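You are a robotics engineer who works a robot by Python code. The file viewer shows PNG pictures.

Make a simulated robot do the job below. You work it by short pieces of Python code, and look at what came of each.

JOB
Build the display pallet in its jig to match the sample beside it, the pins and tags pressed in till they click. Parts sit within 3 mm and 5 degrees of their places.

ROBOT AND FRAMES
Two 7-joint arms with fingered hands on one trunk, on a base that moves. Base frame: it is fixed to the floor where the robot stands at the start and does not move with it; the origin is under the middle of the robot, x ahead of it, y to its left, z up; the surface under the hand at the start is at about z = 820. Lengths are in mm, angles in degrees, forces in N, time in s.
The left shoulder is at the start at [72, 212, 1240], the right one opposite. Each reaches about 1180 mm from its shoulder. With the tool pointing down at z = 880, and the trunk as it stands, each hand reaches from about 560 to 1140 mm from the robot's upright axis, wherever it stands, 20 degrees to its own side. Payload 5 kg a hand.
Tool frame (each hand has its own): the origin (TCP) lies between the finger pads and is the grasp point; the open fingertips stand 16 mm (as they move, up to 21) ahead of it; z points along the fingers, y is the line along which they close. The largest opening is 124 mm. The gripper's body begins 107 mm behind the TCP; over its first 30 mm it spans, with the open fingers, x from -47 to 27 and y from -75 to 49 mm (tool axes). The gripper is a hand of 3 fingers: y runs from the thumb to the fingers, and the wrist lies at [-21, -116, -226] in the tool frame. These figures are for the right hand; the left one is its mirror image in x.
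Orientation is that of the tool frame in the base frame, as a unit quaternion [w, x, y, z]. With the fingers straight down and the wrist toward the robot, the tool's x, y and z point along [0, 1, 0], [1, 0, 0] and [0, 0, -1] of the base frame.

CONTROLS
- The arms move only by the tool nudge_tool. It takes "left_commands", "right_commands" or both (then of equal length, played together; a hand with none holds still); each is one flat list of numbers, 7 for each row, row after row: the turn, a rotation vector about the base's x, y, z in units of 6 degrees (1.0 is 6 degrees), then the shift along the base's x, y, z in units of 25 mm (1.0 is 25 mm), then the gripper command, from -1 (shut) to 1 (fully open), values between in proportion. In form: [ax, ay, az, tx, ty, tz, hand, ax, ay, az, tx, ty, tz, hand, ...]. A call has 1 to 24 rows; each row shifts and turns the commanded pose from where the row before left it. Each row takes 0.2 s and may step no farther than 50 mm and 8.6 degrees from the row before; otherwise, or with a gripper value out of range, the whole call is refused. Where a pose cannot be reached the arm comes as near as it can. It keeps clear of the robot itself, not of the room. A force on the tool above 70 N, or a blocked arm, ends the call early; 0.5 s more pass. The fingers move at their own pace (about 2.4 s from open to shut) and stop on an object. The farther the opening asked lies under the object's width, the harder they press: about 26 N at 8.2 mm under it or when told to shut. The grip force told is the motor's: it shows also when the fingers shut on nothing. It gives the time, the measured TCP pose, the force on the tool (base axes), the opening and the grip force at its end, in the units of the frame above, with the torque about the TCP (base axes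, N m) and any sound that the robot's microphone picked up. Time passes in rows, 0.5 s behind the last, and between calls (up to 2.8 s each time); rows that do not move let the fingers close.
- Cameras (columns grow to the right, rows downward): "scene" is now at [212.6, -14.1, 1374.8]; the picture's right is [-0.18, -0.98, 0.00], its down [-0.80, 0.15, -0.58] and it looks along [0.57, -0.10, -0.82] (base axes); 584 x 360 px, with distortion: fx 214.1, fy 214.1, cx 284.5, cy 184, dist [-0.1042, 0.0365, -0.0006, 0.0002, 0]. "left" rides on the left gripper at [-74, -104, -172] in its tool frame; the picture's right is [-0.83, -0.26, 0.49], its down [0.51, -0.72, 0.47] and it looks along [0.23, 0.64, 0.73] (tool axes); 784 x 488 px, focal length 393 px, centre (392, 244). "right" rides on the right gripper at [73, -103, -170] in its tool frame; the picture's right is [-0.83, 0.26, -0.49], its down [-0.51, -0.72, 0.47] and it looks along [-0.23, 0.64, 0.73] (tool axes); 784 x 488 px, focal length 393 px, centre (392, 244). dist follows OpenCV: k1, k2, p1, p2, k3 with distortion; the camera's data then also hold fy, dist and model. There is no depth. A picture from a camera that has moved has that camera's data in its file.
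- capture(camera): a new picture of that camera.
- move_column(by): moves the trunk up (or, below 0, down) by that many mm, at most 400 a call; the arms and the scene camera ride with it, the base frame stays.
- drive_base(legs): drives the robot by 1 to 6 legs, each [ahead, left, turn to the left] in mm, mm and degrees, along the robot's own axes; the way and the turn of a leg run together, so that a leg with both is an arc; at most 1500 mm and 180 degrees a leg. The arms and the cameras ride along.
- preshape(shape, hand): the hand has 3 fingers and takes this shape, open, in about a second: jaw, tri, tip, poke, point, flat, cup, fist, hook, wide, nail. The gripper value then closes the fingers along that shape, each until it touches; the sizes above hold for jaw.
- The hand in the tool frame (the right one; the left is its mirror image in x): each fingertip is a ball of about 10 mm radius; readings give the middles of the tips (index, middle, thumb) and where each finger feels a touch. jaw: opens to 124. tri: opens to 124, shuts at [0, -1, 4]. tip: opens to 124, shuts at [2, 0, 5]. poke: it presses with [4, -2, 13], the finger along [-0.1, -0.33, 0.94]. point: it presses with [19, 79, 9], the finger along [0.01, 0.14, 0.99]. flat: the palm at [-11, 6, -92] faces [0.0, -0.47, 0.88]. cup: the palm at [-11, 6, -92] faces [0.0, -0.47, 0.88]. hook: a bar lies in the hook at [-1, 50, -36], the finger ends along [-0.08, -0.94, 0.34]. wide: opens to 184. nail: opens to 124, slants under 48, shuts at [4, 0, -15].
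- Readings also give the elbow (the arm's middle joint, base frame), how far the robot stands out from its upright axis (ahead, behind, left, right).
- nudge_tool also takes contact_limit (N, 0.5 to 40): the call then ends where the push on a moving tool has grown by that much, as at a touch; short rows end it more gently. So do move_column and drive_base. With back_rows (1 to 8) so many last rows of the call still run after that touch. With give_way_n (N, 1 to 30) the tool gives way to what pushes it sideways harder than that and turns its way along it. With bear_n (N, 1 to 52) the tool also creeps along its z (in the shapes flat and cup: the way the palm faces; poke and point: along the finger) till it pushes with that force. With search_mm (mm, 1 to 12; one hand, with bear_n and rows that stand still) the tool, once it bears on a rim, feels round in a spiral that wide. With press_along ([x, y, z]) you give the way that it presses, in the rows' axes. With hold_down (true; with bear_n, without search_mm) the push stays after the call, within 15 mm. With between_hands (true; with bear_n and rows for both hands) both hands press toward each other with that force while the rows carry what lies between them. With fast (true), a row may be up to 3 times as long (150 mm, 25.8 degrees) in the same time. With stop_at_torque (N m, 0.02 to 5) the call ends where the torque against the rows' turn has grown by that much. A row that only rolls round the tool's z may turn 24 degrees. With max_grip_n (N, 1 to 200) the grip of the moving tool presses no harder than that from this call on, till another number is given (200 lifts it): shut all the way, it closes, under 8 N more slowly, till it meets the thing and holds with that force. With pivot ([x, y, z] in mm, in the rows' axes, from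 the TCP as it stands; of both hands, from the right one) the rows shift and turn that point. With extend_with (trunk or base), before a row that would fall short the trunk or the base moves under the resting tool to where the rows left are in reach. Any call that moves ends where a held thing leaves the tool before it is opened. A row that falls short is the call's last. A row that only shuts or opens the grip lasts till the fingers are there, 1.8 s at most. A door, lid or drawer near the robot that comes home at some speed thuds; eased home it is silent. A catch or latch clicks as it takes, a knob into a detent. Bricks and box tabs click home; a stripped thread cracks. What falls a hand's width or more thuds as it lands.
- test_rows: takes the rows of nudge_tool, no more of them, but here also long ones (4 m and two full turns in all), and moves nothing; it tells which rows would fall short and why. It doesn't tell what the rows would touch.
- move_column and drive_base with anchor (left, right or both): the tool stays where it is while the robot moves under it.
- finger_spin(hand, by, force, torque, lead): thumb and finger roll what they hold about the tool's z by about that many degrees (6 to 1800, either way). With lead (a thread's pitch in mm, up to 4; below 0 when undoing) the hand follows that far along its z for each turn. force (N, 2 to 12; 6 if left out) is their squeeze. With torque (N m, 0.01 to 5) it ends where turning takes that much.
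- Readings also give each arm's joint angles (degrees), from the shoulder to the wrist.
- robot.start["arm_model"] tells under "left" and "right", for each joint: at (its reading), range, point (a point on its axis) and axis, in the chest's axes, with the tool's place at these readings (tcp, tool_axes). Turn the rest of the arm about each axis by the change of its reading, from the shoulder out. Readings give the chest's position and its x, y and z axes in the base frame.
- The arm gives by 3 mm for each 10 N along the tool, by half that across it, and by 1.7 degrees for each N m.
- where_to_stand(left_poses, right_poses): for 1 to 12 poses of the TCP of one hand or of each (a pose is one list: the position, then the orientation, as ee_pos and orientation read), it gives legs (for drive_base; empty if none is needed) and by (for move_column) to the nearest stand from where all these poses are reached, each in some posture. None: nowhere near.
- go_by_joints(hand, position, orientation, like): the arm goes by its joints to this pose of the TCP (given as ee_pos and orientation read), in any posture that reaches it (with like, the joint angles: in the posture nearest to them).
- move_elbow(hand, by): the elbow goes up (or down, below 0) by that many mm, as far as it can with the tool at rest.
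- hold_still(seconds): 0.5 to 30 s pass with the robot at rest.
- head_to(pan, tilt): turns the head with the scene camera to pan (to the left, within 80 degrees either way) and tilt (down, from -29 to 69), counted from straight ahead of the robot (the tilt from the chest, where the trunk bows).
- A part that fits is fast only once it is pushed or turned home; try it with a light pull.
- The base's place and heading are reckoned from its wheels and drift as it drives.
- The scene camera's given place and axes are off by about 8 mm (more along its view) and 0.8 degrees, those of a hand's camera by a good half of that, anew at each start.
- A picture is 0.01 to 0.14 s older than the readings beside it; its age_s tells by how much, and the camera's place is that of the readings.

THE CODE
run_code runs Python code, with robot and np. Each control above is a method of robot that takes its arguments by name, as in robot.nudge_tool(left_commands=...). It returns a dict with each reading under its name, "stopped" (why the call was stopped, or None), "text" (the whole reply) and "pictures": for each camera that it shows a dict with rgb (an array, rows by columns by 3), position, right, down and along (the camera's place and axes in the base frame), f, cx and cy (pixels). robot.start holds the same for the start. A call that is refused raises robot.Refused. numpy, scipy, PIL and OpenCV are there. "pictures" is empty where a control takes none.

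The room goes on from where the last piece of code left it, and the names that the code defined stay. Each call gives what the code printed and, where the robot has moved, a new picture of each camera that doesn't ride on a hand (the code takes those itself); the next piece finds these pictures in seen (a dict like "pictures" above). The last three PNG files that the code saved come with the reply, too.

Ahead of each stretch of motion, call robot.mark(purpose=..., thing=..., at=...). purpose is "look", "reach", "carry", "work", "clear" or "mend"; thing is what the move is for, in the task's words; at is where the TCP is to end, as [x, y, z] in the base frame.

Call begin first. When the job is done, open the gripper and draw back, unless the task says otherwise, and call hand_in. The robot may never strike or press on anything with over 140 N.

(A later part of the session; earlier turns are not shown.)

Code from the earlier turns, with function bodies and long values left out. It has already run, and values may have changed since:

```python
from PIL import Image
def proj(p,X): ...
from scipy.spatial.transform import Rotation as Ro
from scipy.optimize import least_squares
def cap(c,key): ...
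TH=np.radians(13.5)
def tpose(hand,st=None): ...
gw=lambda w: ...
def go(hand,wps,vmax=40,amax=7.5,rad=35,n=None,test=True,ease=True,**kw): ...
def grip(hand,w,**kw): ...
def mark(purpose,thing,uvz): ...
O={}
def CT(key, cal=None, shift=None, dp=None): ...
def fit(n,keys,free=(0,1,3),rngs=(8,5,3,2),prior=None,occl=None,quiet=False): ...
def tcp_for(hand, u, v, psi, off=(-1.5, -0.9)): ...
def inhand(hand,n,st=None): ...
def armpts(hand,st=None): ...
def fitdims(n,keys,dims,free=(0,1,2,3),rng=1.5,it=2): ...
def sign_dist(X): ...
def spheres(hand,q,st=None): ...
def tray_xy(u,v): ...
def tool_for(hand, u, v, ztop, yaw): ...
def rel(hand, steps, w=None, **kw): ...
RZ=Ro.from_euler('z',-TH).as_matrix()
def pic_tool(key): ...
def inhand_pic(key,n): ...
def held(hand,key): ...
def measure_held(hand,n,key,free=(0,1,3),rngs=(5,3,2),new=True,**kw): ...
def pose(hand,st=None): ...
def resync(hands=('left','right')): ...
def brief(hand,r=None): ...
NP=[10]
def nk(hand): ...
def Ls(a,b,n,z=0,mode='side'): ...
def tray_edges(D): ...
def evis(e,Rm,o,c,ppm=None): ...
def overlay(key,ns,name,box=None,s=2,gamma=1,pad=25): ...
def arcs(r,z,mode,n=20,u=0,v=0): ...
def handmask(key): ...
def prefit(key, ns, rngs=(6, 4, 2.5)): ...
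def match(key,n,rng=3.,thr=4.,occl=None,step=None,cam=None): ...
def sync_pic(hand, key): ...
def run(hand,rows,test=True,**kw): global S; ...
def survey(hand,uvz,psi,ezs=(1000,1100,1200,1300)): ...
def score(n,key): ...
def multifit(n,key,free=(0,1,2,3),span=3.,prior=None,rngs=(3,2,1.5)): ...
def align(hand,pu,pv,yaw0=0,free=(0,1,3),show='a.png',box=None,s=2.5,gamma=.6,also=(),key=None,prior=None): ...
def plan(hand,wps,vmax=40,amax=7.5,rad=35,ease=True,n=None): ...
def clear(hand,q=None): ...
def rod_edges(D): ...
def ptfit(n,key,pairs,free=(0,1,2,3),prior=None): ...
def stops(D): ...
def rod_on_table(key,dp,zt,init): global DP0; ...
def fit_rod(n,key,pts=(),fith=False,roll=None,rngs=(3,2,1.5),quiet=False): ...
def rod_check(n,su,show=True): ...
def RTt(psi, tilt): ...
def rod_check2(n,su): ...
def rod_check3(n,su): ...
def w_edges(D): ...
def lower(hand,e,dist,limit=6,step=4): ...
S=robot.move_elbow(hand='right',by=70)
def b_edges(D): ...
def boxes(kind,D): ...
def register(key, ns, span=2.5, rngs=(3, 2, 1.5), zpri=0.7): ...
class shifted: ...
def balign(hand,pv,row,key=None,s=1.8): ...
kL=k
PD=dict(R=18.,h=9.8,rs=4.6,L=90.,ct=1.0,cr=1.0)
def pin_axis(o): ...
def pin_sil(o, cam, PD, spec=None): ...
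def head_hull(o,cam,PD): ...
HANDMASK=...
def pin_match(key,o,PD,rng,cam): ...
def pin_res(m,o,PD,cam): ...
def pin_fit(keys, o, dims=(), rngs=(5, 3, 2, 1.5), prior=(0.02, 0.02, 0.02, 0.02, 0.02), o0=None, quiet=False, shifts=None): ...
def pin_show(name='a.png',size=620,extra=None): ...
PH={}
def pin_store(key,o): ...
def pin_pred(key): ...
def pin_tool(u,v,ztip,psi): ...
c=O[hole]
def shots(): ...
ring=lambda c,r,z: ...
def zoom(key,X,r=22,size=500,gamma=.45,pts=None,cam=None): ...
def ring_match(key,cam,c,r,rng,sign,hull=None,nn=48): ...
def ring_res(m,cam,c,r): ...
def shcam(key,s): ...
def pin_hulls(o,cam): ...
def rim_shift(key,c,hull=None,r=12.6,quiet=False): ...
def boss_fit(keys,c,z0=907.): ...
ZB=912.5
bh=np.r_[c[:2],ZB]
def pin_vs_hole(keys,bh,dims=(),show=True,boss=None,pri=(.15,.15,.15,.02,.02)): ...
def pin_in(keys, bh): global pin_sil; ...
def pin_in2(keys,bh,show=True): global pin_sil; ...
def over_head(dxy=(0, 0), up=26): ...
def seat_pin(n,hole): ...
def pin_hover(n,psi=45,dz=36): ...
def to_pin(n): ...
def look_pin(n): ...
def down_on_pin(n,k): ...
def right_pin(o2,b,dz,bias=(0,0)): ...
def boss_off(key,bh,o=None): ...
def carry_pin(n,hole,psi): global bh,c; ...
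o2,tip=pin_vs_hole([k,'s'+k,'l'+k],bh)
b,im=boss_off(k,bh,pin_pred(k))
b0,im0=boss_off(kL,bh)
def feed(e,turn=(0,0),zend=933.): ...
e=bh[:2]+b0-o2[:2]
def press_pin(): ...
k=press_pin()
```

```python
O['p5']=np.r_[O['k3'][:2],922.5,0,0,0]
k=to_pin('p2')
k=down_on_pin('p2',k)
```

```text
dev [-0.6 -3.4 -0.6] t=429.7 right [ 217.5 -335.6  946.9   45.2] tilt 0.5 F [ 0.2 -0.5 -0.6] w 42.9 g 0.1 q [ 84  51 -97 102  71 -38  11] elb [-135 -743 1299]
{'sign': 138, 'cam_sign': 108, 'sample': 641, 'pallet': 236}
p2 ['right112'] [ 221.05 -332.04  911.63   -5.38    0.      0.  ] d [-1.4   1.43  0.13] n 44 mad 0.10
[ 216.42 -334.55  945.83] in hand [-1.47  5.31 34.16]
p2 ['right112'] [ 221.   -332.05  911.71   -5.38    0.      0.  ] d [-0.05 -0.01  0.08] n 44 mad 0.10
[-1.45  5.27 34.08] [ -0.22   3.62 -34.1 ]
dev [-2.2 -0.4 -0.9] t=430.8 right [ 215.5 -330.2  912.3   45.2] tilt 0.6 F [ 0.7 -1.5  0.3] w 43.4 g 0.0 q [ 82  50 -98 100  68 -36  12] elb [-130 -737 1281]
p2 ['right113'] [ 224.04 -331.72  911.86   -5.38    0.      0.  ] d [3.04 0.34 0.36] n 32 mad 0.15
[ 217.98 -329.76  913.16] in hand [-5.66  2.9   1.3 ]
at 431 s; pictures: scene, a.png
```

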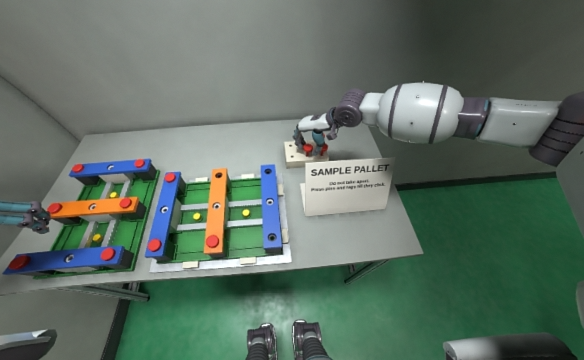

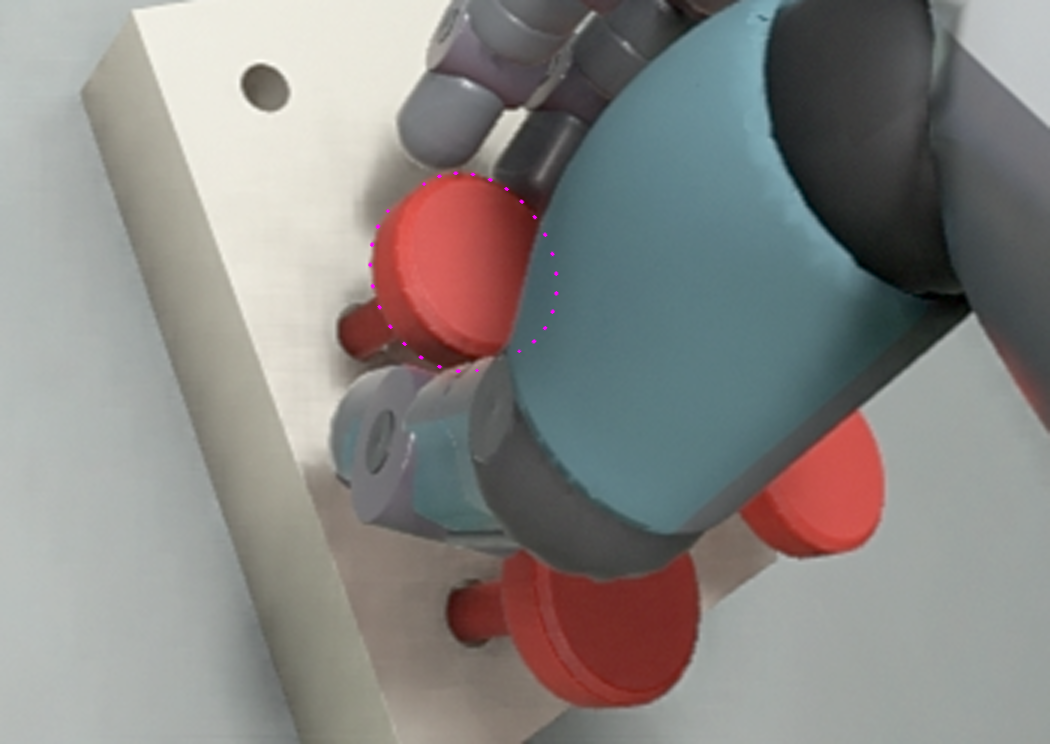

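```python
def settle(n,k):
    t=inhand_pic(k,n)[0]; d=pic_tool(k)[1]@(t-np.array([-4.4,2.4,-0.3]))
    if np.linalg.norm(d)>1.5:
        rel('right',[tuple(d)],w=36);k=look_pin(n)
    return k
k=settle('p2',k)
k=carry_pin('p2','k4',48)
o2,tip=pin_vs_hole([k,'s'+k,'l'+k],bh)
b,im=boss_off(k,bh,pin_pred(k));b0,im0=boss_off('lright99',bh);b1_,im1=boss_off('left79',bh);Image.fromarray(np.hstack([im0,im1,im])).save('b.png')
```

```text
dev [-1.   0.1 -1. ] t=431.5 right [ 217.2 -330.4  910.3   45.2] tilt 0.5 F [0.1 0.5 0.2] w 37.6 g 6.1 q [ 82  50 -98 100  68 -36  12] elb [-132 -737 1282]
p2 ['right114'] [ 223.26 -332.7   911.34   -5.38    0.      0.  ] d [-0.78 -0.98 -0.16] n 30 mad 0.15
[ 217.44 -330.69  911.52] in hand [-5.54  2.68  0.18]
dev [-0.6  0.2 -0.5] t=432.3 right [ 217.2 -330.2  910.4   45.2] tilt 0.5 F [0.  0.3 0.3] w 35.0 g 12.1 q [ 82  50 -98 100  68 -36  12] elb [-132 -737 1282]
    right_touch: [None, [-12.0, 14.9, 5.0], [-2.9, -19.8, 3.3]]
head before, after closing [-5.54  2.68  0.18] [-5.63  2.45  0.18]
dev [ 0.8 -0.4  0.2] t=435.4 right [ 115.2    0.5 1011.7   47.5] tilt 0.6 F [0.3 0.5 0.1] w 26.7 g 18.3 q [ 87  21 -95 108  51 -58  49] elb [  -2 -535 1284]
    right_touch: [[4.2, 15.4, 4.5], [-12.7, 15.9, 5.4], [-2.6, -17.0, 2.0]]
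{'sign': 186, 'cam_sign': 317, 'sample': 387, 'pallet': 251}
right116 rim shift [-0.88  0.39  0.21] 39 mad 0.09
sright116 rim shift [-0.13  0.64 -0.12] 27 mad 0.03
lright116 rim shift [ 0.8  -0.81 -0.19] 38 mad 0.09
pin [ 121.26   -4.35 1011.24    0.94    0.74] L 92.3 tip [120.07  -2.83 918.96] tip-hole [-0.17 -1.78  6.46] mad 0.22 n [41, 43, 88]
right116 boss off [ 0.77 -0.38] r 6.98 31 mad 0.09
lright99 boss off [-0.2  -1.93] r 3.79 44 mad 0.23
left79 boss off [ 0.6  -0.05] r 6.93 31 mad 0.20
at 435 s; pictures: scene, a.png, b.png
```

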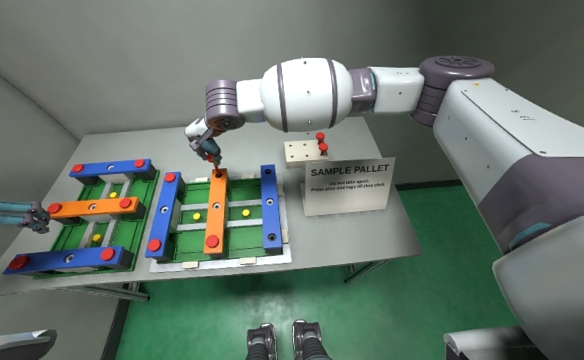

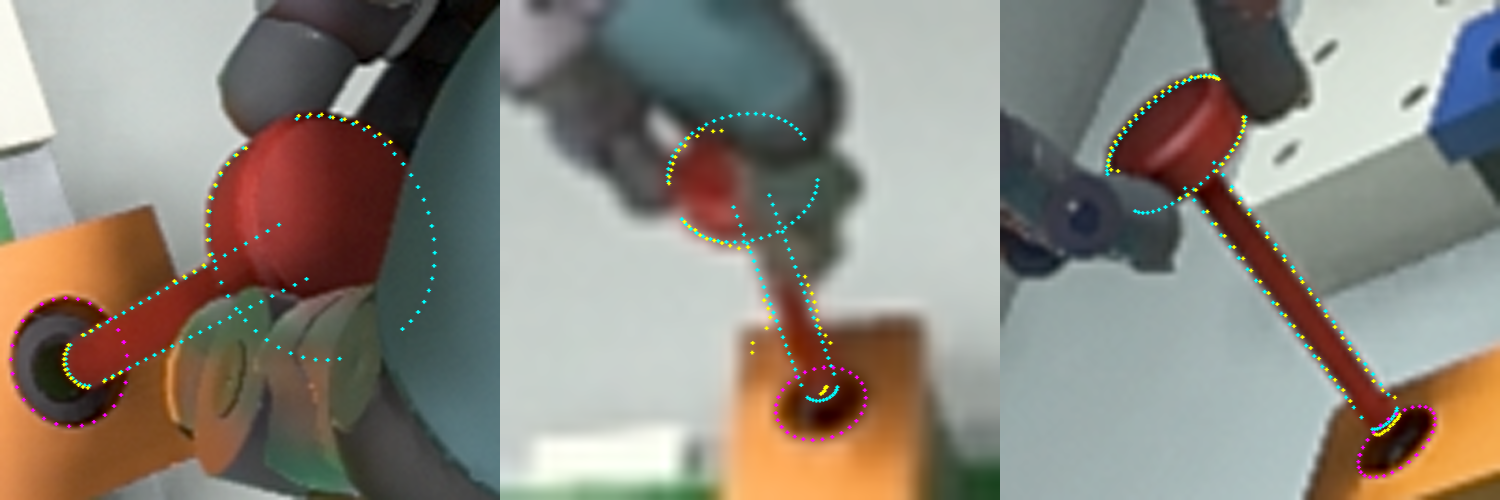

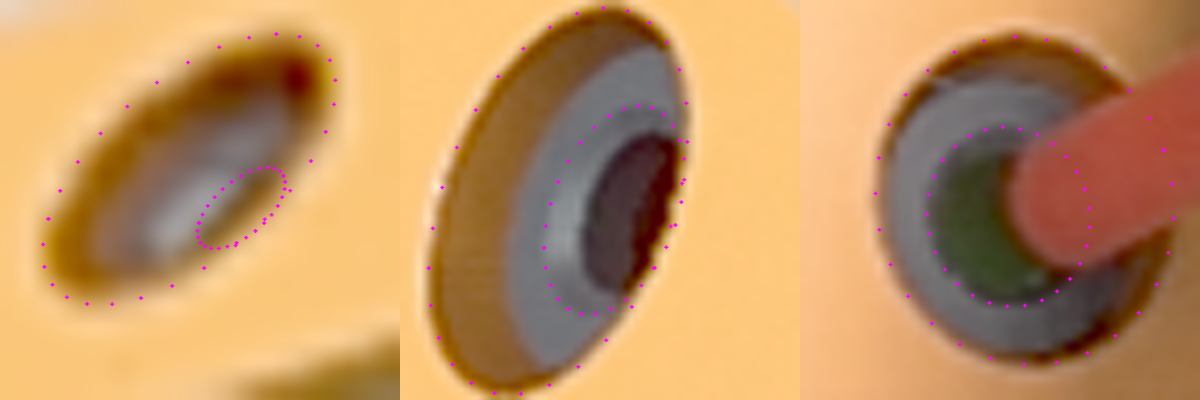

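```python
e=bh[:2]+b-o2[:2];print(e)
k=feed(e,-o2[3:5])
```

```text
[-0.26  2.92]
dev [ 0.2 -0.3  4.2] t=439.5 right [114.7   3.4 931.7  47.6] tilt 1.6 F [-0.1 -0.2  8.1] w 27.3 g 26.0 q [ 82  20 -99 104  43 -55  50] elb [  -7 -520 1244]
    right_touch: [[5.5, 13.4, 3.6], [-13.1, 16.2, 4.6], [-3.6, -17.0, 2.8]]
[-0.05, -0.04, 0.02] {'sign': 122, 'cam_sign': 283, 'sample': 331, 'pallet': 169}
at 440 s; pictures: scene, a.png
```

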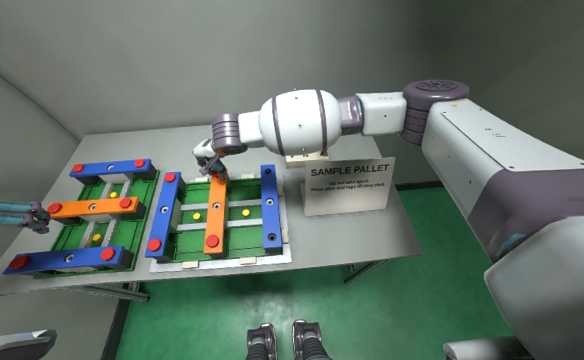

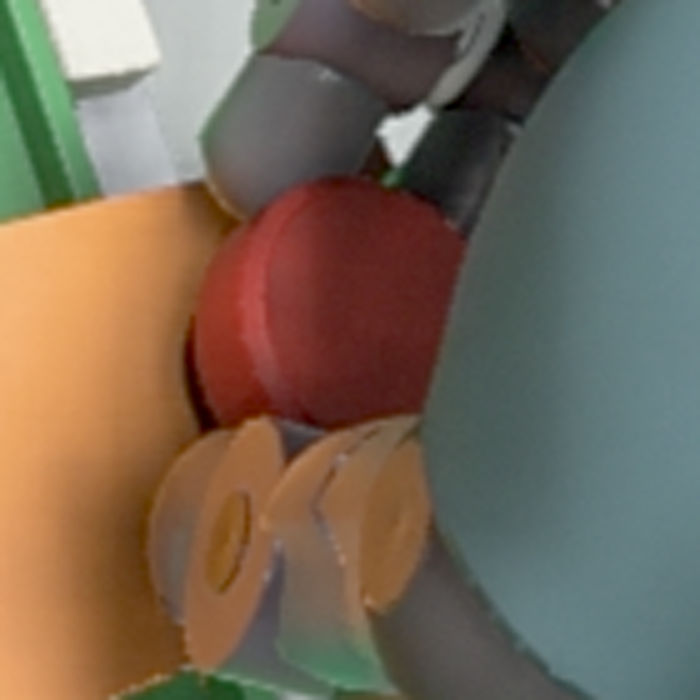

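```python
k=press_pin()
```

```text
dev [ 1.  -0.6 -0.4] t=440.4 right [115.5   3.  933.6  47.6] tilt 1.6 F [1.1 0.3 0.9] w 33.0 g 0.1 q [ 82  20 -98 105  43 -55  50] elb [  -7 -520 1244]
    right_touch: [None, [-13.7, 17.2, 4.8], None]
dev [ 1.  -0.7 -0.7] t=443.1 right [115.9   2.  960.3  47.6] tilt 1.5 F [-0.5  0.5  0.6] w 0.0 g 26.1 q [ 84  20 -98 106  46 -56  50] elb [  -2 -527 1260]
dev [ 2.   2.1 21.1] t=445.8 right [117.2   4.6 944.1  47.7] tilt 1.6 F [0.  0.6 1.3] w 0.0 g 25.9 q [ 82  20 -98 105  43 -55  50] elb [ -11 -525 1243]
    STOP stopped in row 11 (right hand): the force on the tool changed by as much as was asked; the
    heard: snap
at 446 s; pictures: scene, a.png
```

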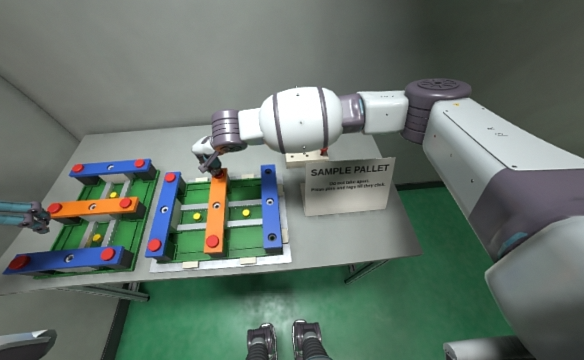

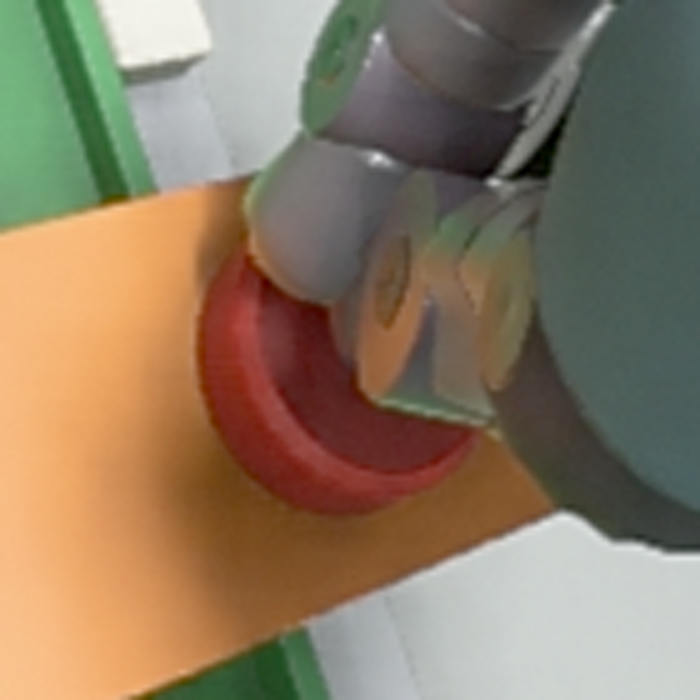

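```python
O['p2']=np.r_[O['k4'][:2],922.5,0,0,0]
k=to_pin('p6')
k=down_on_pin('p6',k)
```

```text
dev [ 0.6 -1.  -3.1] t=449.2 right [ 277.7 -392.5  944.4   45. ] tilt 0.3 F [-0.8 -0.5  0.6] w 43.0 g 0.0 q [ 86  50 -98  90  86 -36  -6] elb [-127 -737 1305]
{'sign': 148, 'cam_sign': 127, 'sample': 696, 'pallet': 274}
p6 ['right119'] [ 279.81 -393.11  911.32    3.93    0.      0.  ] d [-1.59 -0.35 -0.18] n 40 mad 0.11
[ 276.53 -391.9   944.38] in hand [-3.21  1.67 33.05]
p6 ['right119'] [ 279.88 -393.09  911.2     3.93    0.      0.  ] d [ 0.07  0.02 -0.11] n 40 mad 0.10
[-3.25  1.74 33.16] [ -1.45  -0.05 -33.15]
dev [ 0.3 -0.8 -0.4] t=450.4 right [ 276.1 -392.7  912.9   44.9] tilt 0.5 F [-0.1  0.4  0. ] w 42.2 g 0.1 q [ 83  50 -98  89  85 -34  -7] elb [-127 -732 1288]
p6 ['right120'] [ 279.79 -392.27  911.65    3.93    0.      0.  ] d [-0.09  0.82  0.15] n 30 mad 0.12
[ 274.48 -390.73  912.81] in hand [-4.84  2.68  1.13]
at 450 s; pictures: scene, a.png
```

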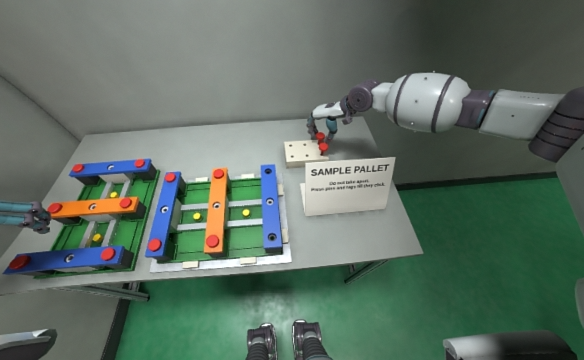

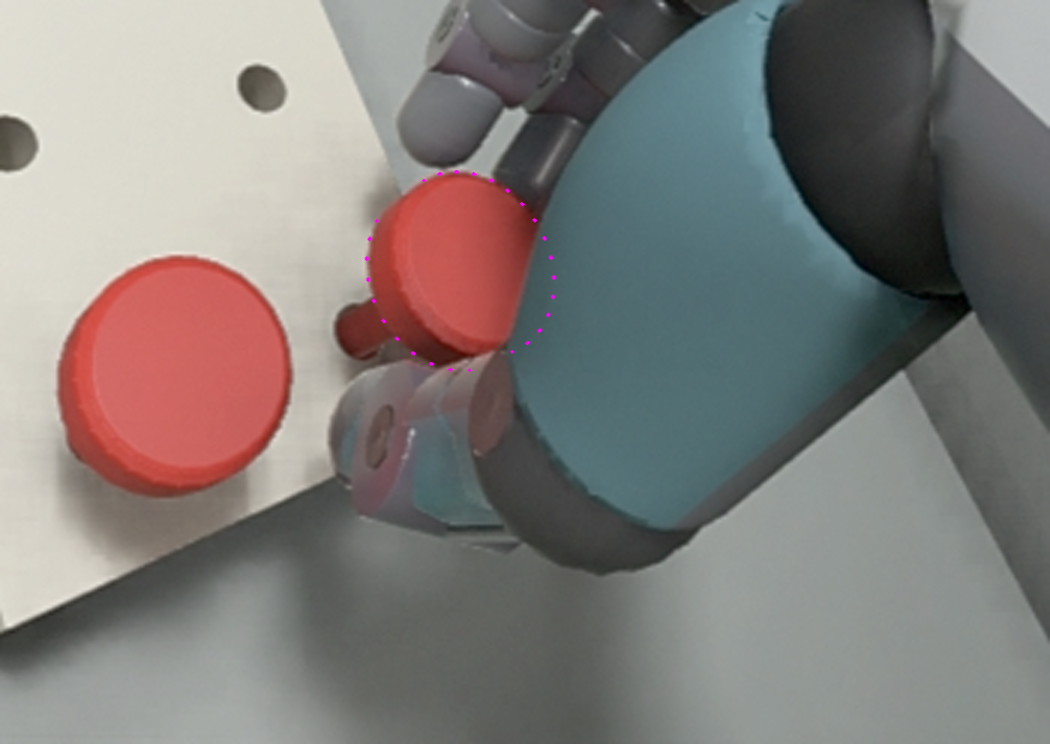

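```python
PH['t']=np.array([-4.5,2.4,0]);PH['a']=np.array([0,0,-1.])
c=O['k6'];p=tpose('right')
for psi in(50,65,80):
    tg=pin_tool(c[0],c[1],919,psi)
    rows=plan('right',[(p[0],p[1],1046,None),(165,-215,1046,45+(psi-45)*.4),(tg[0]+14,tg[1]-2,1040,tg[3]),tg,(tg[0],tg[1],925,tg[3])],50,8,25,True,None)
    print(psi,len(rows),robot.test_rows(right_commands=[float(x) for x in rows[:24].ravel()])['text'][:200])
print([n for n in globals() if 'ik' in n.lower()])
```

```text
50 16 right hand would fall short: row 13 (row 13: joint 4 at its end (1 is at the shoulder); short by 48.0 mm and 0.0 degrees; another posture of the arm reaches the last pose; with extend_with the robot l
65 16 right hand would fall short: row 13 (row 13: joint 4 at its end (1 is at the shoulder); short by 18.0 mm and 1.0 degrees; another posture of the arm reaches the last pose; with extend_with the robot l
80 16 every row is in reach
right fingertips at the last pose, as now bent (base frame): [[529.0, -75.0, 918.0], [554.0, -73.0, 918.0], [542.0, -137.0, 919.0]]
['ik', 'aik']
at 450 s; pictures: scene
```

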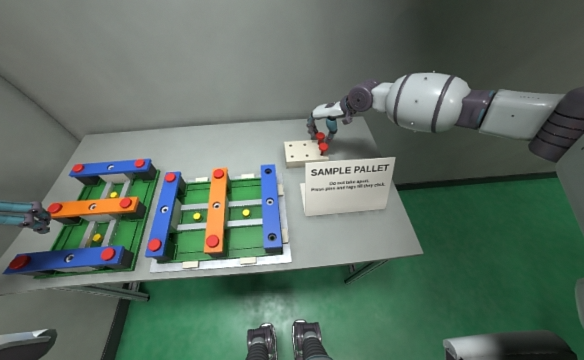

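```python
def carry_pin(n,hole,psi,via=None,dz=0):
    global bh,c
    k0='right%d'%NP[0];t0=inhand_pic(k0,n)[0]+[0,0,dz]
    run('right',([[0,0,0,0,0,dz/25,gw(30)]] if dz else[])+[[0,0,0,0,0,0,gw(16)]],False)
    if S['right_gripper_width']>32.5: grip('right',16)
    k=nk('right');cap('right',k)
    fit(n,k,free=(0,1,2),rngs=(3,2,1.5),prior=[.05,.05,.5],quiet=True);t1=inhand_pic(k,n)[0]
    ray=t1-np.array([73,-103,-170.]);t1=t1+ray*(t0[2]-t1[2])/ray[2];print('head before, after closing',t0,t1)
    pt,Rt=pic_tool(k);a=Rt.T@[0,0,1.]+np.r_[(t1-t0)[:2],0]/90;PH['t']=t1;PH['a']=a/np.linalg.norm(a)
    c=O[hole];bh=np.r_[c[:2],ZB];tg=pin_tool(c[0],c[1],919,psi);p=tpose('right');d=np.array(tg[:2])-(p[:2] if via is None else via[:2]);d/=np.linalg.norm(d)
    mark('carry','pin',(tg[0],tg[1],933))
    rows=plan('right',[(p[0],p[1],1046,None,16)]+([] if via is None else[(*via,16)])+[(tg[0]-14*d[0],tg[1]-14*d[1],1040,tg[3],16),(*tg,16)],46,7,25 if via is None else[25,70,25],True,None)
    r0=rows[0].copy();f=lambda s:np.r_[r0[:6]*s,r0[6]]
    run('right',np.vstack([f(.3),f(.7),rows[1:]]));print(clear('right'))
    k=shots();return k
k=carry_pin('p6','k6',92,via=(165,-205,1046,62),dz=-1.4)
o2,tip=pin_vs_hole([k,'s'+k,'l'+k],bh)
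b,im=boss_off(k,bh,pin_pred(k));b0,im0=boss_off(kL,bh);Image.fromarray(np.hstack([im0,im])).save('b.png')
```

```text
dev [-0.1  0.8 -0.7] t=451.6 right [ 275.8 -391.4  911.    44.9] tilt 0.3 F [0.8 0.4 0.1] w 27.2 g 18.4 q [ 83  50 -98  89  85 -34  -7] elb [-123 -732 1287]
    right_touch: [[4.7, 16.6, 5.5], [-11.4, 17.2, 6.0], [0.4, -15.6, 2.8]]
head before, after closing [-4.84  2.68 -0.27] [-1.03  3.28 -0.27]
dev [ 0.3  0.8 -0.8] t=455.5 right [-122.2 -171.  1010.3   92. ] tilt 2.7 F [0.7 0.8 0.3] w 26.2 g 18.2 q [  88   48 -103  137   74  -44   -1] elb [-111 -723 1311]
    right_touch: [[4.9, 16.0, 5.5], [-11.3, 17.2, 5.7], [-1.5, -15.8, 2.5]]
{'sign': 230, 'cam_sign': 303, 'sample': 593, 'pallet': 265}
right122 rim shift [0.43 0.35 0.24] 39 mad 0.07
sright122 rim shift [ 0.57  0.16 -0.15] 18 mad 0.13
pin [-117.03 -168.47 1006.98    0.64    3.97] L 92.3 tip [-123.41 -167.44  914.9 ] tip-hole [-1.83  1.01  2.4 ] mad 0.30 n [54, 74]
right122 boss off [-0.99 -0.24] r 6.95 13 mad 0.11
left80 boss off [-0.75 -0.22] r 6.92 36 mad 0.13
at 455 s; pictures: scene, a.png, b.png
```

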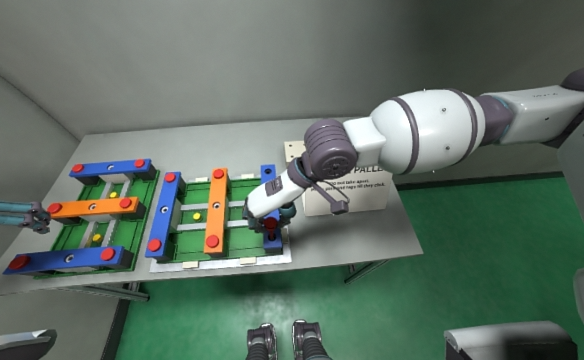

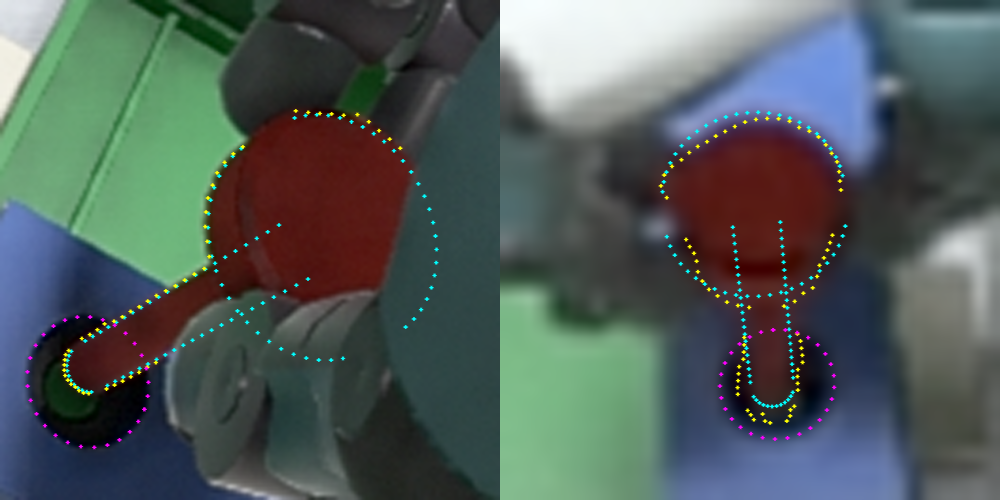

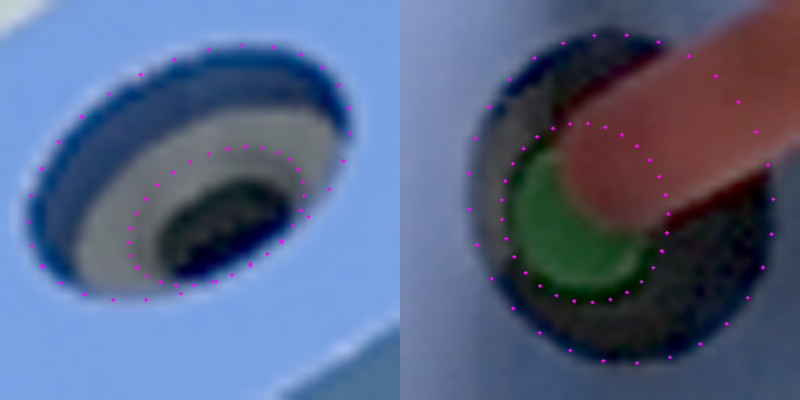

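```python
def pin_one(k,bh,zhead,t0=(-4.4,2.0,-0.4)):
    pt,Rt=pic_tool(k);o=pin_pred(k);o[:3]=pt+Rt@t0
    o=pin_fit([k],o,rngs=(5,3,2,1.5),prior=(.3,.3,1,.02,.02));pin_store(k,o);print('in hand',PH)
    s=rim_shift(k,bh,pin_hulls(o,CT(k))+[HANDMASK]);cm=CT(k);zz=bh[2]+o[2]-zhead
    q=least_squares(lambda y:proj(cm,np.r_[bh[:2]+y,zz])-proj(shcam(k,s),bh),[0,0.]).x
    pin_show(size=600,extra=ring(bh[:2]+q,12.6,zz))
    o2=o-[q[0],q[1],o[2]-zhead,0,0];tip=o2[:3]+pin_axis(o2)@[0,0,-PD['L']];print('head-hole',(o2[:3]-bh).round(2),'tip-hole',(tip-bh).round(2),'tilt',o2[3:].round(2));return o2,tip
o2,tip=pin_one(k,bh,1009.9)
```

```text
pin [-118.99 -172.78 1013.94    1.38    3.82] {} n [54] mad 0.16 shifts []
in hand {'t': array([-3.36, -1.82, -5.58]), 'a': array([-0.02, -0.02, -1.  ])}
right122 rim shift [0.43 0.35 0.24] 39 mad 0.07
head-hole [ 3.16 -2.58 97.4 ] tip-hole [-2.98 -0.36  5.33] tilt [1.38 3.82]
at 455 s; pictures: a.png
```

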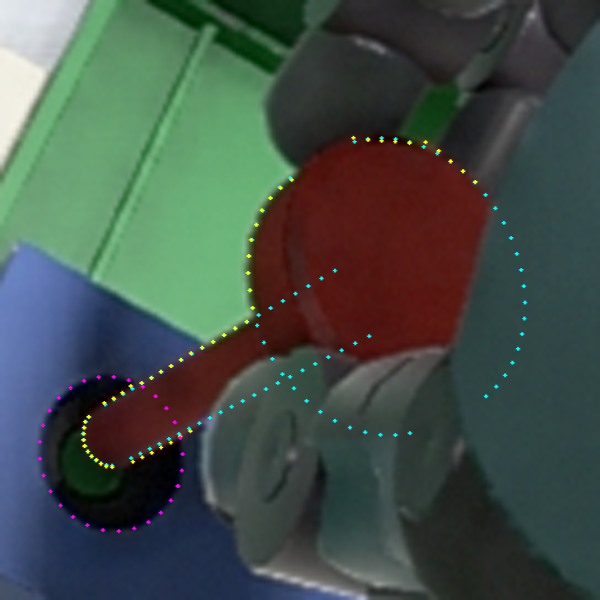

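```python
def pin_one(k,bh,dzb=-0.8,tz=-1.2,show=True):
    pt,Rt=pic_tool(k);o=pin_pred(k);o[:3]=pt+Rt@[-4.6,1.2,tz];cm=CT(k);x=np.r_[-4.6,1.2,o[3:],0.]
    mk=lambda x:np.r_[pt+Rt@[x[0],x[1],tz],x[2:4]]
    for rg in(6,4,2.5,1.5):
        m=pin_match(k,mk(x),PD,rg,cm);q=least_squares(lambda y:np.r_[pin_res(m,mk(y),PD,cm)+y[4],y[4]*.5],x,loss='cauchy',f_scale=max(.3,rg/6));x=q.x
    o=mk(x);pin_store(k,o);print('in hand',PH,'edge bias %.2f mad %.2f n %d'%(x[4],np.median(np.abs(q.fun)),len(m)))
    zhead=tpose('right')[2]*.5+pt[2]*.5-tz+dzb
    s=rim_shift(k,bh,pin_hulls(o,cm)+[HANDMASK],quiet=True);zz=bh[2]+o[2]-zhead
    q=least_squares(lambda y:proj(cm,np.r_[bh[:2]+y,zz])-proj(shcam(k,s),bh),[0,0.]).x
    pin_fit.keys=[k];pin_fit.ms=[m];pin_fit.cams=[cm];pin_fit.o=o
    if show: pin_show(size=600,extra=ring(bh[:2]+q,12.6,zz))
    o2=o-[q[0],q[1],o[2]-zhead,0,0];tip=o2[:3]+pin_axis(o2)@[0,0,-PD['L']];print('head-hole',(o2[:3]-bh).round(2),'tip-hole',(tip-bh).round(2),'tilt',o2[3:].round(2));return o2,tip
# check against the earlier three-view results
Ssave=S
for kk,h_,z_ in[('right93','k2',1010.3),('right109','k3',1008.5),('right116','k4',1011.7)]:
    _tp=tpose;tpose=lambda h,st=None:np.array([0,0,z_,0]);PH['a']=np.array([-.02,.02,-1.])
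    try: pin_one(kk,np.r_[O[h_][:2],ZB],show=False)
    finally: tpose=_tp
PH['a']=np.array([-.02,-.01,-1.]);o2,tip=pin_one(k,bh)
```

```text
in hand {'t': array([-4.41,  2.16, -1.2 ]), 'a': array([-0.04,  0.02, -1.  ])} edge bias 0.36 mad 0.18 n 56
head-hole [ 1.02 -0.53 98.39] tip-hole [0.31 1.29 6.11] tilt [1.13 0.44]
in hand {'t': array([-4.59,  1.08, -1.2 ]), 'a': array([-0.03,  0.  , -1.  ])} edge bias 0.29 mad 0.16 n 35
head-hole [-0.07  0.71 96.82] tip-hole [-1.61  1.68  4.53] tilt [0.6  0.96]
in hand {'t': array([-6.43, -0.63, -1.2 ]), 'a': array([-0.03, -0.02, -1.  ])} edge bias 0.41 mad 0.11 n 40
head-hole [ 0.5  -3.58 99.53] tip-hole [-0.54 -1.86  7.26] tilt [1.07 0.64]
in hand {'t': array([-5.3 ,  0.73, -1.2 ]), 'a': array([-0.02, -0.01, -1.  ])} edge bias 0.62 mad 0.15 n 53
head-hole [ 3.69 -1.86 97.57] tip-hole [-2.59 -0.21  5.5 ] tilt [1.03 3.91]
at 455 s; pictures: a.png
```

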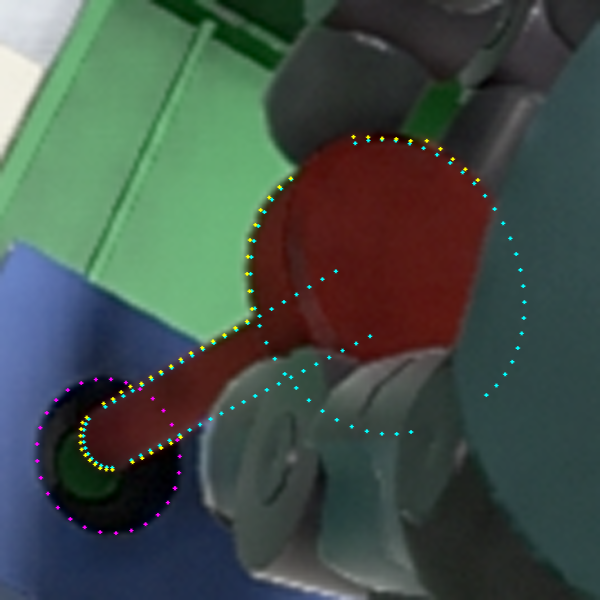

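```python
b=np.array([-0.9,-0.2]);right_pin(o2,b,-2)
k=shots();o2,tip=pin_one(k,bh)
```

```text
head move [-4.59  1.66] turn [-1.03 -3.91]
dev [-0.8  0.9 -1.1] t=456.1 right [-127.8 -168.9 1007.7   91.9] tilt 1.5 F [ 0.3  0.2 -0.7] w 26.2 g 18.0 q [  88   47 -103  140   67  -46    4] elb [-107 -717 1309]
    right_touch: [[6.0, 16.5, 5.8], [-11.6, 17.4, 5.3], [-1.6, -15.8, 2.1]]
in hand {'t': array([-5.42,  0.8 , -1.2 ]), 'a': array([-0.02, -0.01, -1.  ])} edge bias 0.68 mad 0.18 n 54
head-hole [-1.5   0.7  96.19] tip-hole [-1.85  0.53  3.89] tilt [-0.11  0.22]
at 456 s; pictures: scene, a.png
```

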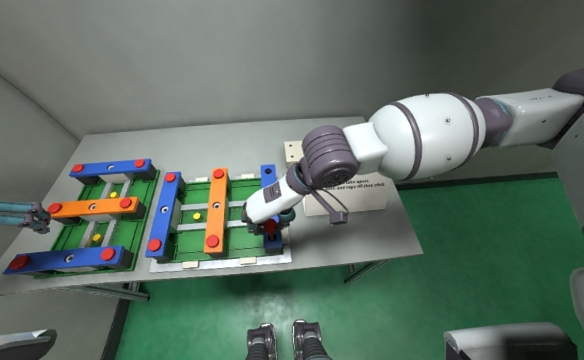

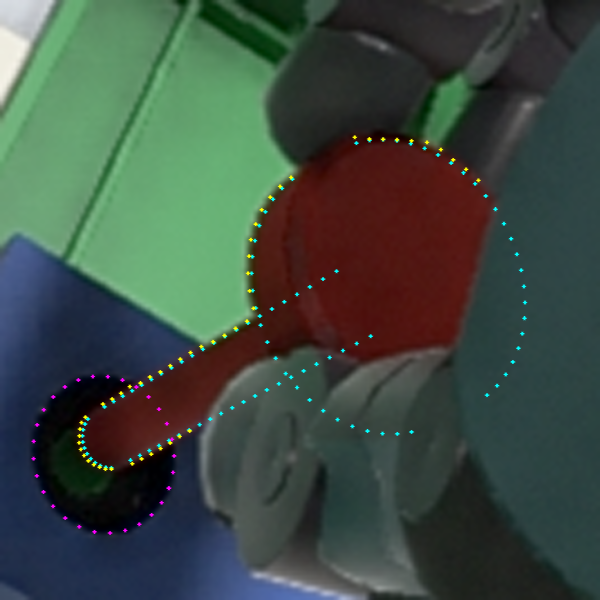

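```python
e=bh[:2]+b-(o2[:2]+tip[:2])/2;print(e)
k=feed(e)
```

```text
[ 0.77 -0.81]
dev [0.5 1.4 3.5] t=460.0 right [-126.  -168.9  931.    92. ] tilt 1.3 F [ 0.4 -1.5 11. ] w 26.1 g 26.4 q [  81   46 -107  135   58  -43    2] elb [-113 -710 1262]
    right_touch: [[7.5, 15.9, 6.8], [-11.8, 16.6, 5.7], [-0.6, -17.6, 3.0]]
[0.0, 0.03, -0.01] {'sign': 183, 'cam_sign': 273, 'sample': 555, 'pallet': 190}
at 460 s; pictures: scene, a.png
```

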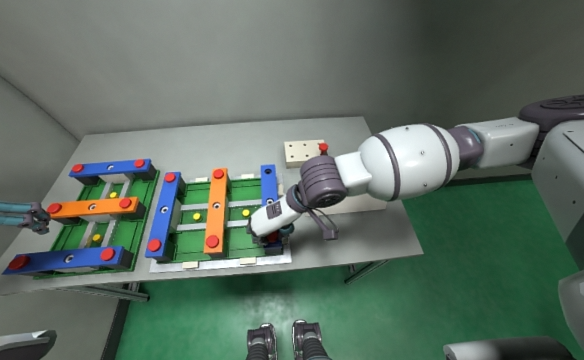

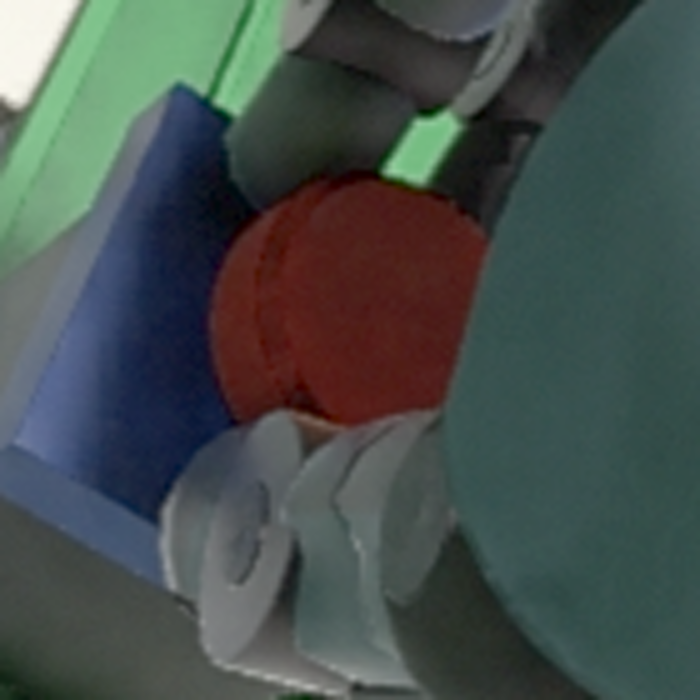

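```python
k=press_pin()
```

```text
dev [-0.9 -0.2 -0.6] t=460.9 right [-127.2 -170.   933.1   92.1] tilt 1.3 F [-0.5 -0.3 -0.4] w 29.7 g 0.1 q [  81   46 -107  135   58  -43    2] elb [-112 -713 1264]
    right_touch: [[4.0, 16.3, 5.5], [-11.0, 16.5, 5.4], [-2.3, -17.8, 3.6]]
dev [ 1.  -2.4 -1.2] t=463.8 right [-125.1 -172.8  959.8   92.1] tilt 1.3 F [ 0.8  0.1 -0.7] w 0.0 g 25.6 q [  84   47 -105  137   62  -44    2] elb [-112 -717 1277]
dev [-3.8  2.4 20.9] t=466.3 right [-129.6 -168.8  943.9   92.2] tilt 0.8 F [ 0.  -0.4  2.6] w 0.0 g 26.1 q [  82   46 -106  136   60  -42    2] elb [-112 -715 1268]
    STOP stopped in row 10 (right hand): the force on the tool changed by as much as was asked; the
    heard: snap
at 466 s; pictures: scene, a.png
```

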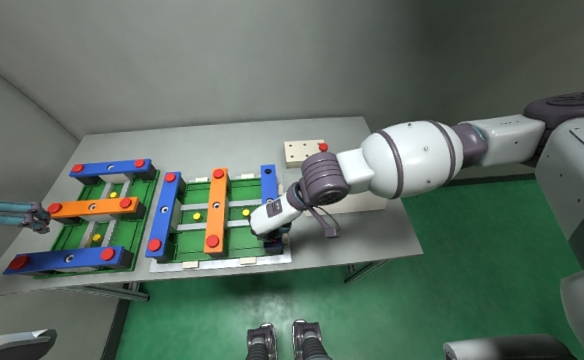

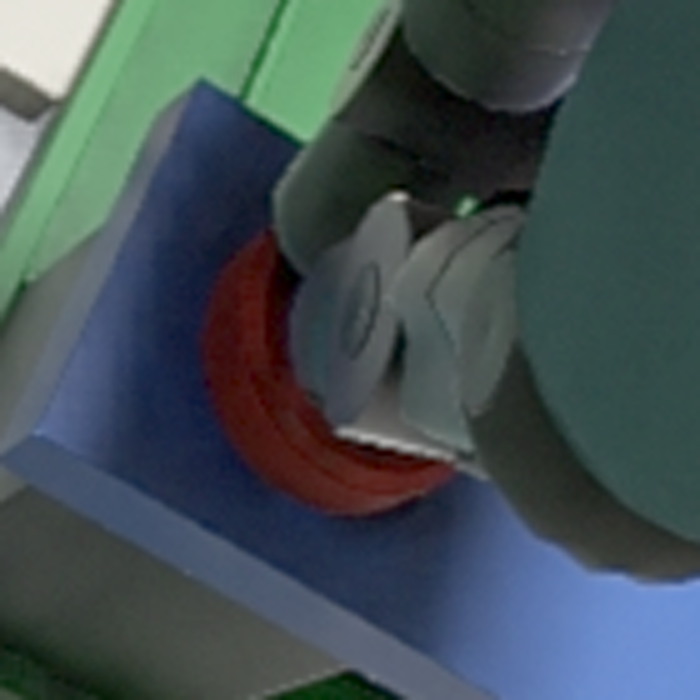

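```python
O['p6']=np.r_[O['k6'][:2],922.5,0,0,0]
h=pin_hover('p3');p=tpose('right');mark('reach','pin',(h[0],h[1],912))
go('right',[(p[0]+5,p[1],1000,None,10),(170,-195,1025,60,40),(h[0]-3,h[1]+16,990,45,44),(*h,45,44)],vmax=48,rad=[28,70,25])
print(clear('right'));k=look_pin('p3')
k=down_on_pin('p3',k);print(clear('right'))
```

```text
dev [ 0.3 -0.5  1.4] t=469.5 right [ 217.2 -391.4  948.9   45.1] tilt 0.5 F [ 0.1 -0.   0.4] w 43.2 g 0.0 q [ 85  56 -98 101  78 -36   2] elb [-164 -770 1311]
{'sign': 140, 'cam_sign': 112, 'sample': 697, 'pallet': 276}
p3 ['right126'] [ 220.82 -393.02  911.76   -6.02    0.      0.  ] d [-0.47 -0.84  0.26] n 39 mad 0.10
[ 216.41 -391.36  947.24] in hand [-4.55  2.11 35.44]
p3 ['right126'] [ 220.72 -393.05  911.92   -6.02    0.      0.  ] d [-0.1  -0.03  0.16] n 39 mad 0.12
[-4.5   2.02 35.28] [ -0.49  -0.55 -35.28]
dev [ 0.1  0.2 -1. ] t=470.6 right [ 216.6 -391.5  911.7   45. ] tilt 0.4 F [-0.6 -0.2 -0.5] w 42.1 g 0.1 q [  84   55 -100   99   77  -33    2] elb [-163 -764 1294]
p3 ['right127'] [ 220.09 -392.18  911.54   -6.02    0.      0.  ] d [-0.64  0.88  0.04] n 33 mad 0.14
[ 215.31 -390.93  910.3 ] in hand [-4.25  2.49 -1.28]
{'sign': 107, 'cam_sign': 75, 'sample': 688, 'pallet': 252}
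at 471 s; pictures: scene, a.png
```

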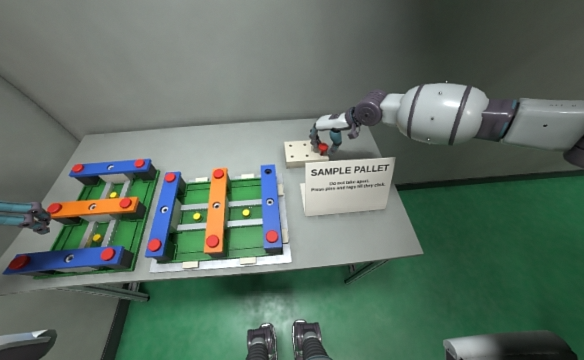

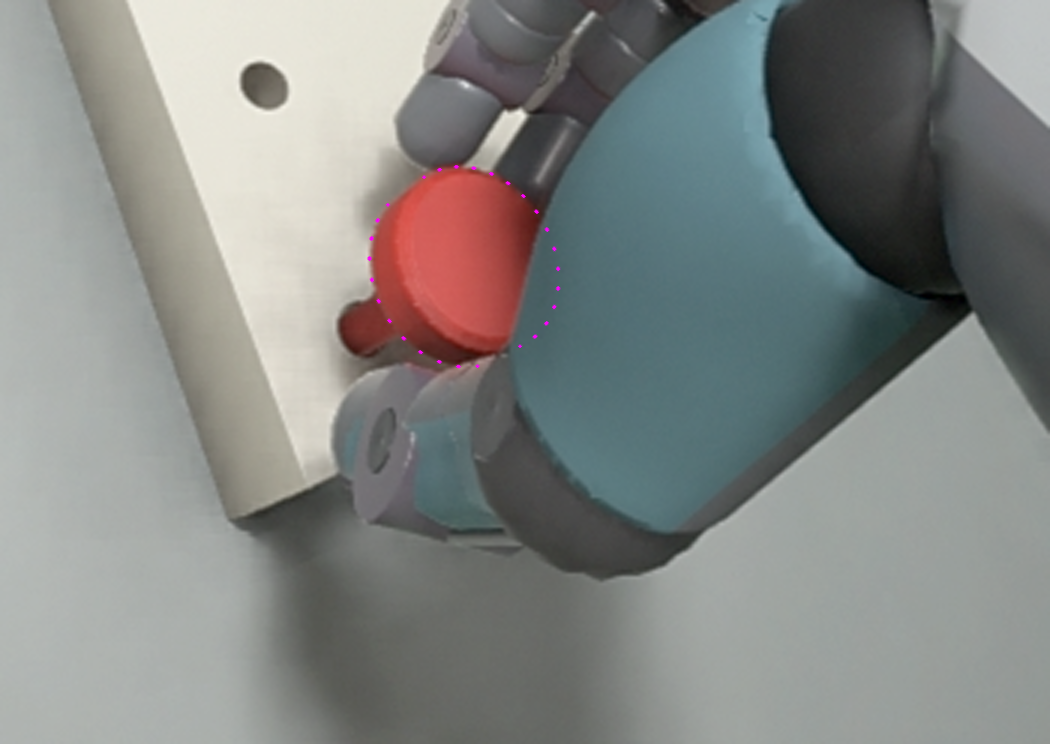

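```python
grip('right',16)
if S['right_gripper_width']>32.5: grip('right',16)
PH['t']=np.array([-4.9,1.0,-1.2]);PH['a']=np.array([-.022,-.01,-1.]);PH['a']/=np.linalg.norm(PH['a'])
c=O['k5'];bh=np.r_[c[:2],ZB];tg=pin_tool(c[0],c[1],919,48);p=tpose('right');d=np.array(tg[:2])-p[:2];d/=np.linalg.norm(d)
mark('carry','pin',(tg[0],tg[1],933))
rows=plan('right',[(p[0],p[1],1044,None,16),(tg[0]-8*d[0]+4,tg[1]-12*d[1],1040,tg[3],16),(*tg,16)],44,7,25,True,None)
r0=rows[0].copy();f=lambda s:np.r_[r0[:6]*s,r0[6]]
run('right',np.vstack([f(.3),f(.7),rows[1:]]));print(clear('right'))
k=shots();o2,tip=pin_one(k,bh)
b,im=boss_off(k,bh,pin_pred(k));b0,im0=boss_off('right99',bh);Image.fromarray(np.hstack([im0,im])).save('b.png')
```

```text
dev [ 0.   0.  -0.6] t=471.9 right [ 216.6 -391.6  911.8   45. ] tilt 0.4 F [-0.1 -0.1  0.1] w 26.8 g 18.1 q [  84   55 -100   99   77  -33    2] elb [-163 -764 1294]
    right_touch: [[4.6, 15.1, 4.3], [-12.4, 16.5, 5.7], [-2.2, -17.3, 3.0]]
dev [ 2.2 -1.5 -1.5] t=474.8 right [ 116.3 -170.1 1008.5   48. ] tilt 1.6 F [-0.4 -0.4 -0.3] w 25.7 g 25.9 q [ 88  41 -97 118  54 -52  39] elb [ -74 -681 1305]
    right_touch: [[5.1, 14.4, 5.2], [-11.4, 16.2, 4.7], [-1.8, -17.2, 2.7]]
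{'sign': 189, 'cam_sign': 210, 'sample': 519, 'pallet': 247}
in hand {'t': array([-5.28, -0.11, -1.2 ]), 'a': array([-0.01, -0.02, -1.  ])} edge bias 0.41 mad 0.13 n 52
head-hole [ 1.3  -0.5  96.99] tip-hole [ 2.85 -0.93  4.7 ] tilt [-0.26 -0.96]
right128 boss off [0.79 0.82] r 6.97 34 mad 0.08
right99 boss off [-0.4   0.98] r 6.96 48 mad 0.10
at 475 s; pictures: scene, a.png, b.png
```

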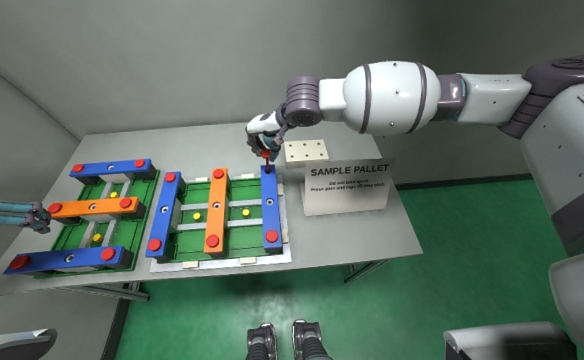

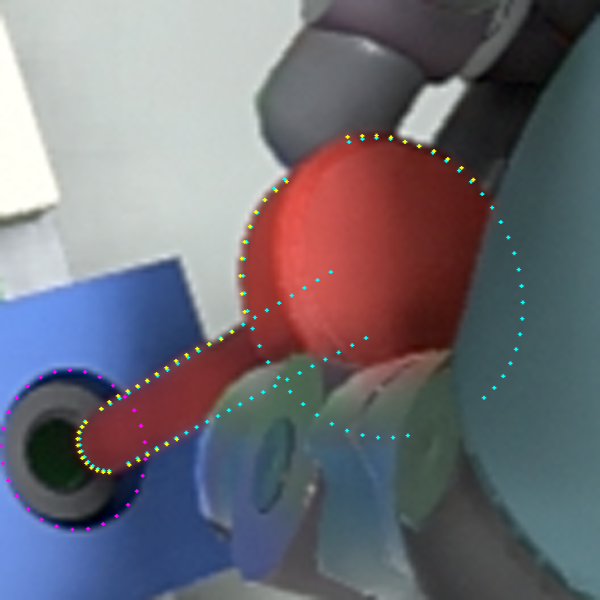

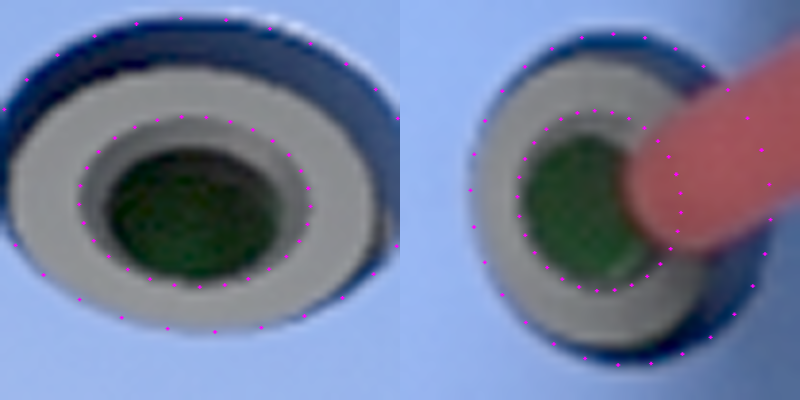

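```python
e=bh[:2]+[0.3,0.85]-o2[:2];print(e)
k=feed(e,-o2[3:5])
```

```text
[-1.    1.35]
dev [-0.1  0.6  4.6] t=478.7 right [ 113.7 -167.1  932.1   47.9] tilt 1.1 F [-0.6 -0.3 10.7] w 25.7 g 25.9 q [  82   40 -100  114   47  -48   40] elb [ -77 -674 1266]
    right_touch: [[5.4, 15.6, 7.3], [-11.9, 16.8, 4.6], [-1.6, -16.8, 2.9]]
[0.04, 0.02, -0.02] {'sign': 115, 'cam_sign': 155, 'sample': 483, 'pallet': 172}
at 479 s; pictures: scene, a.png
```

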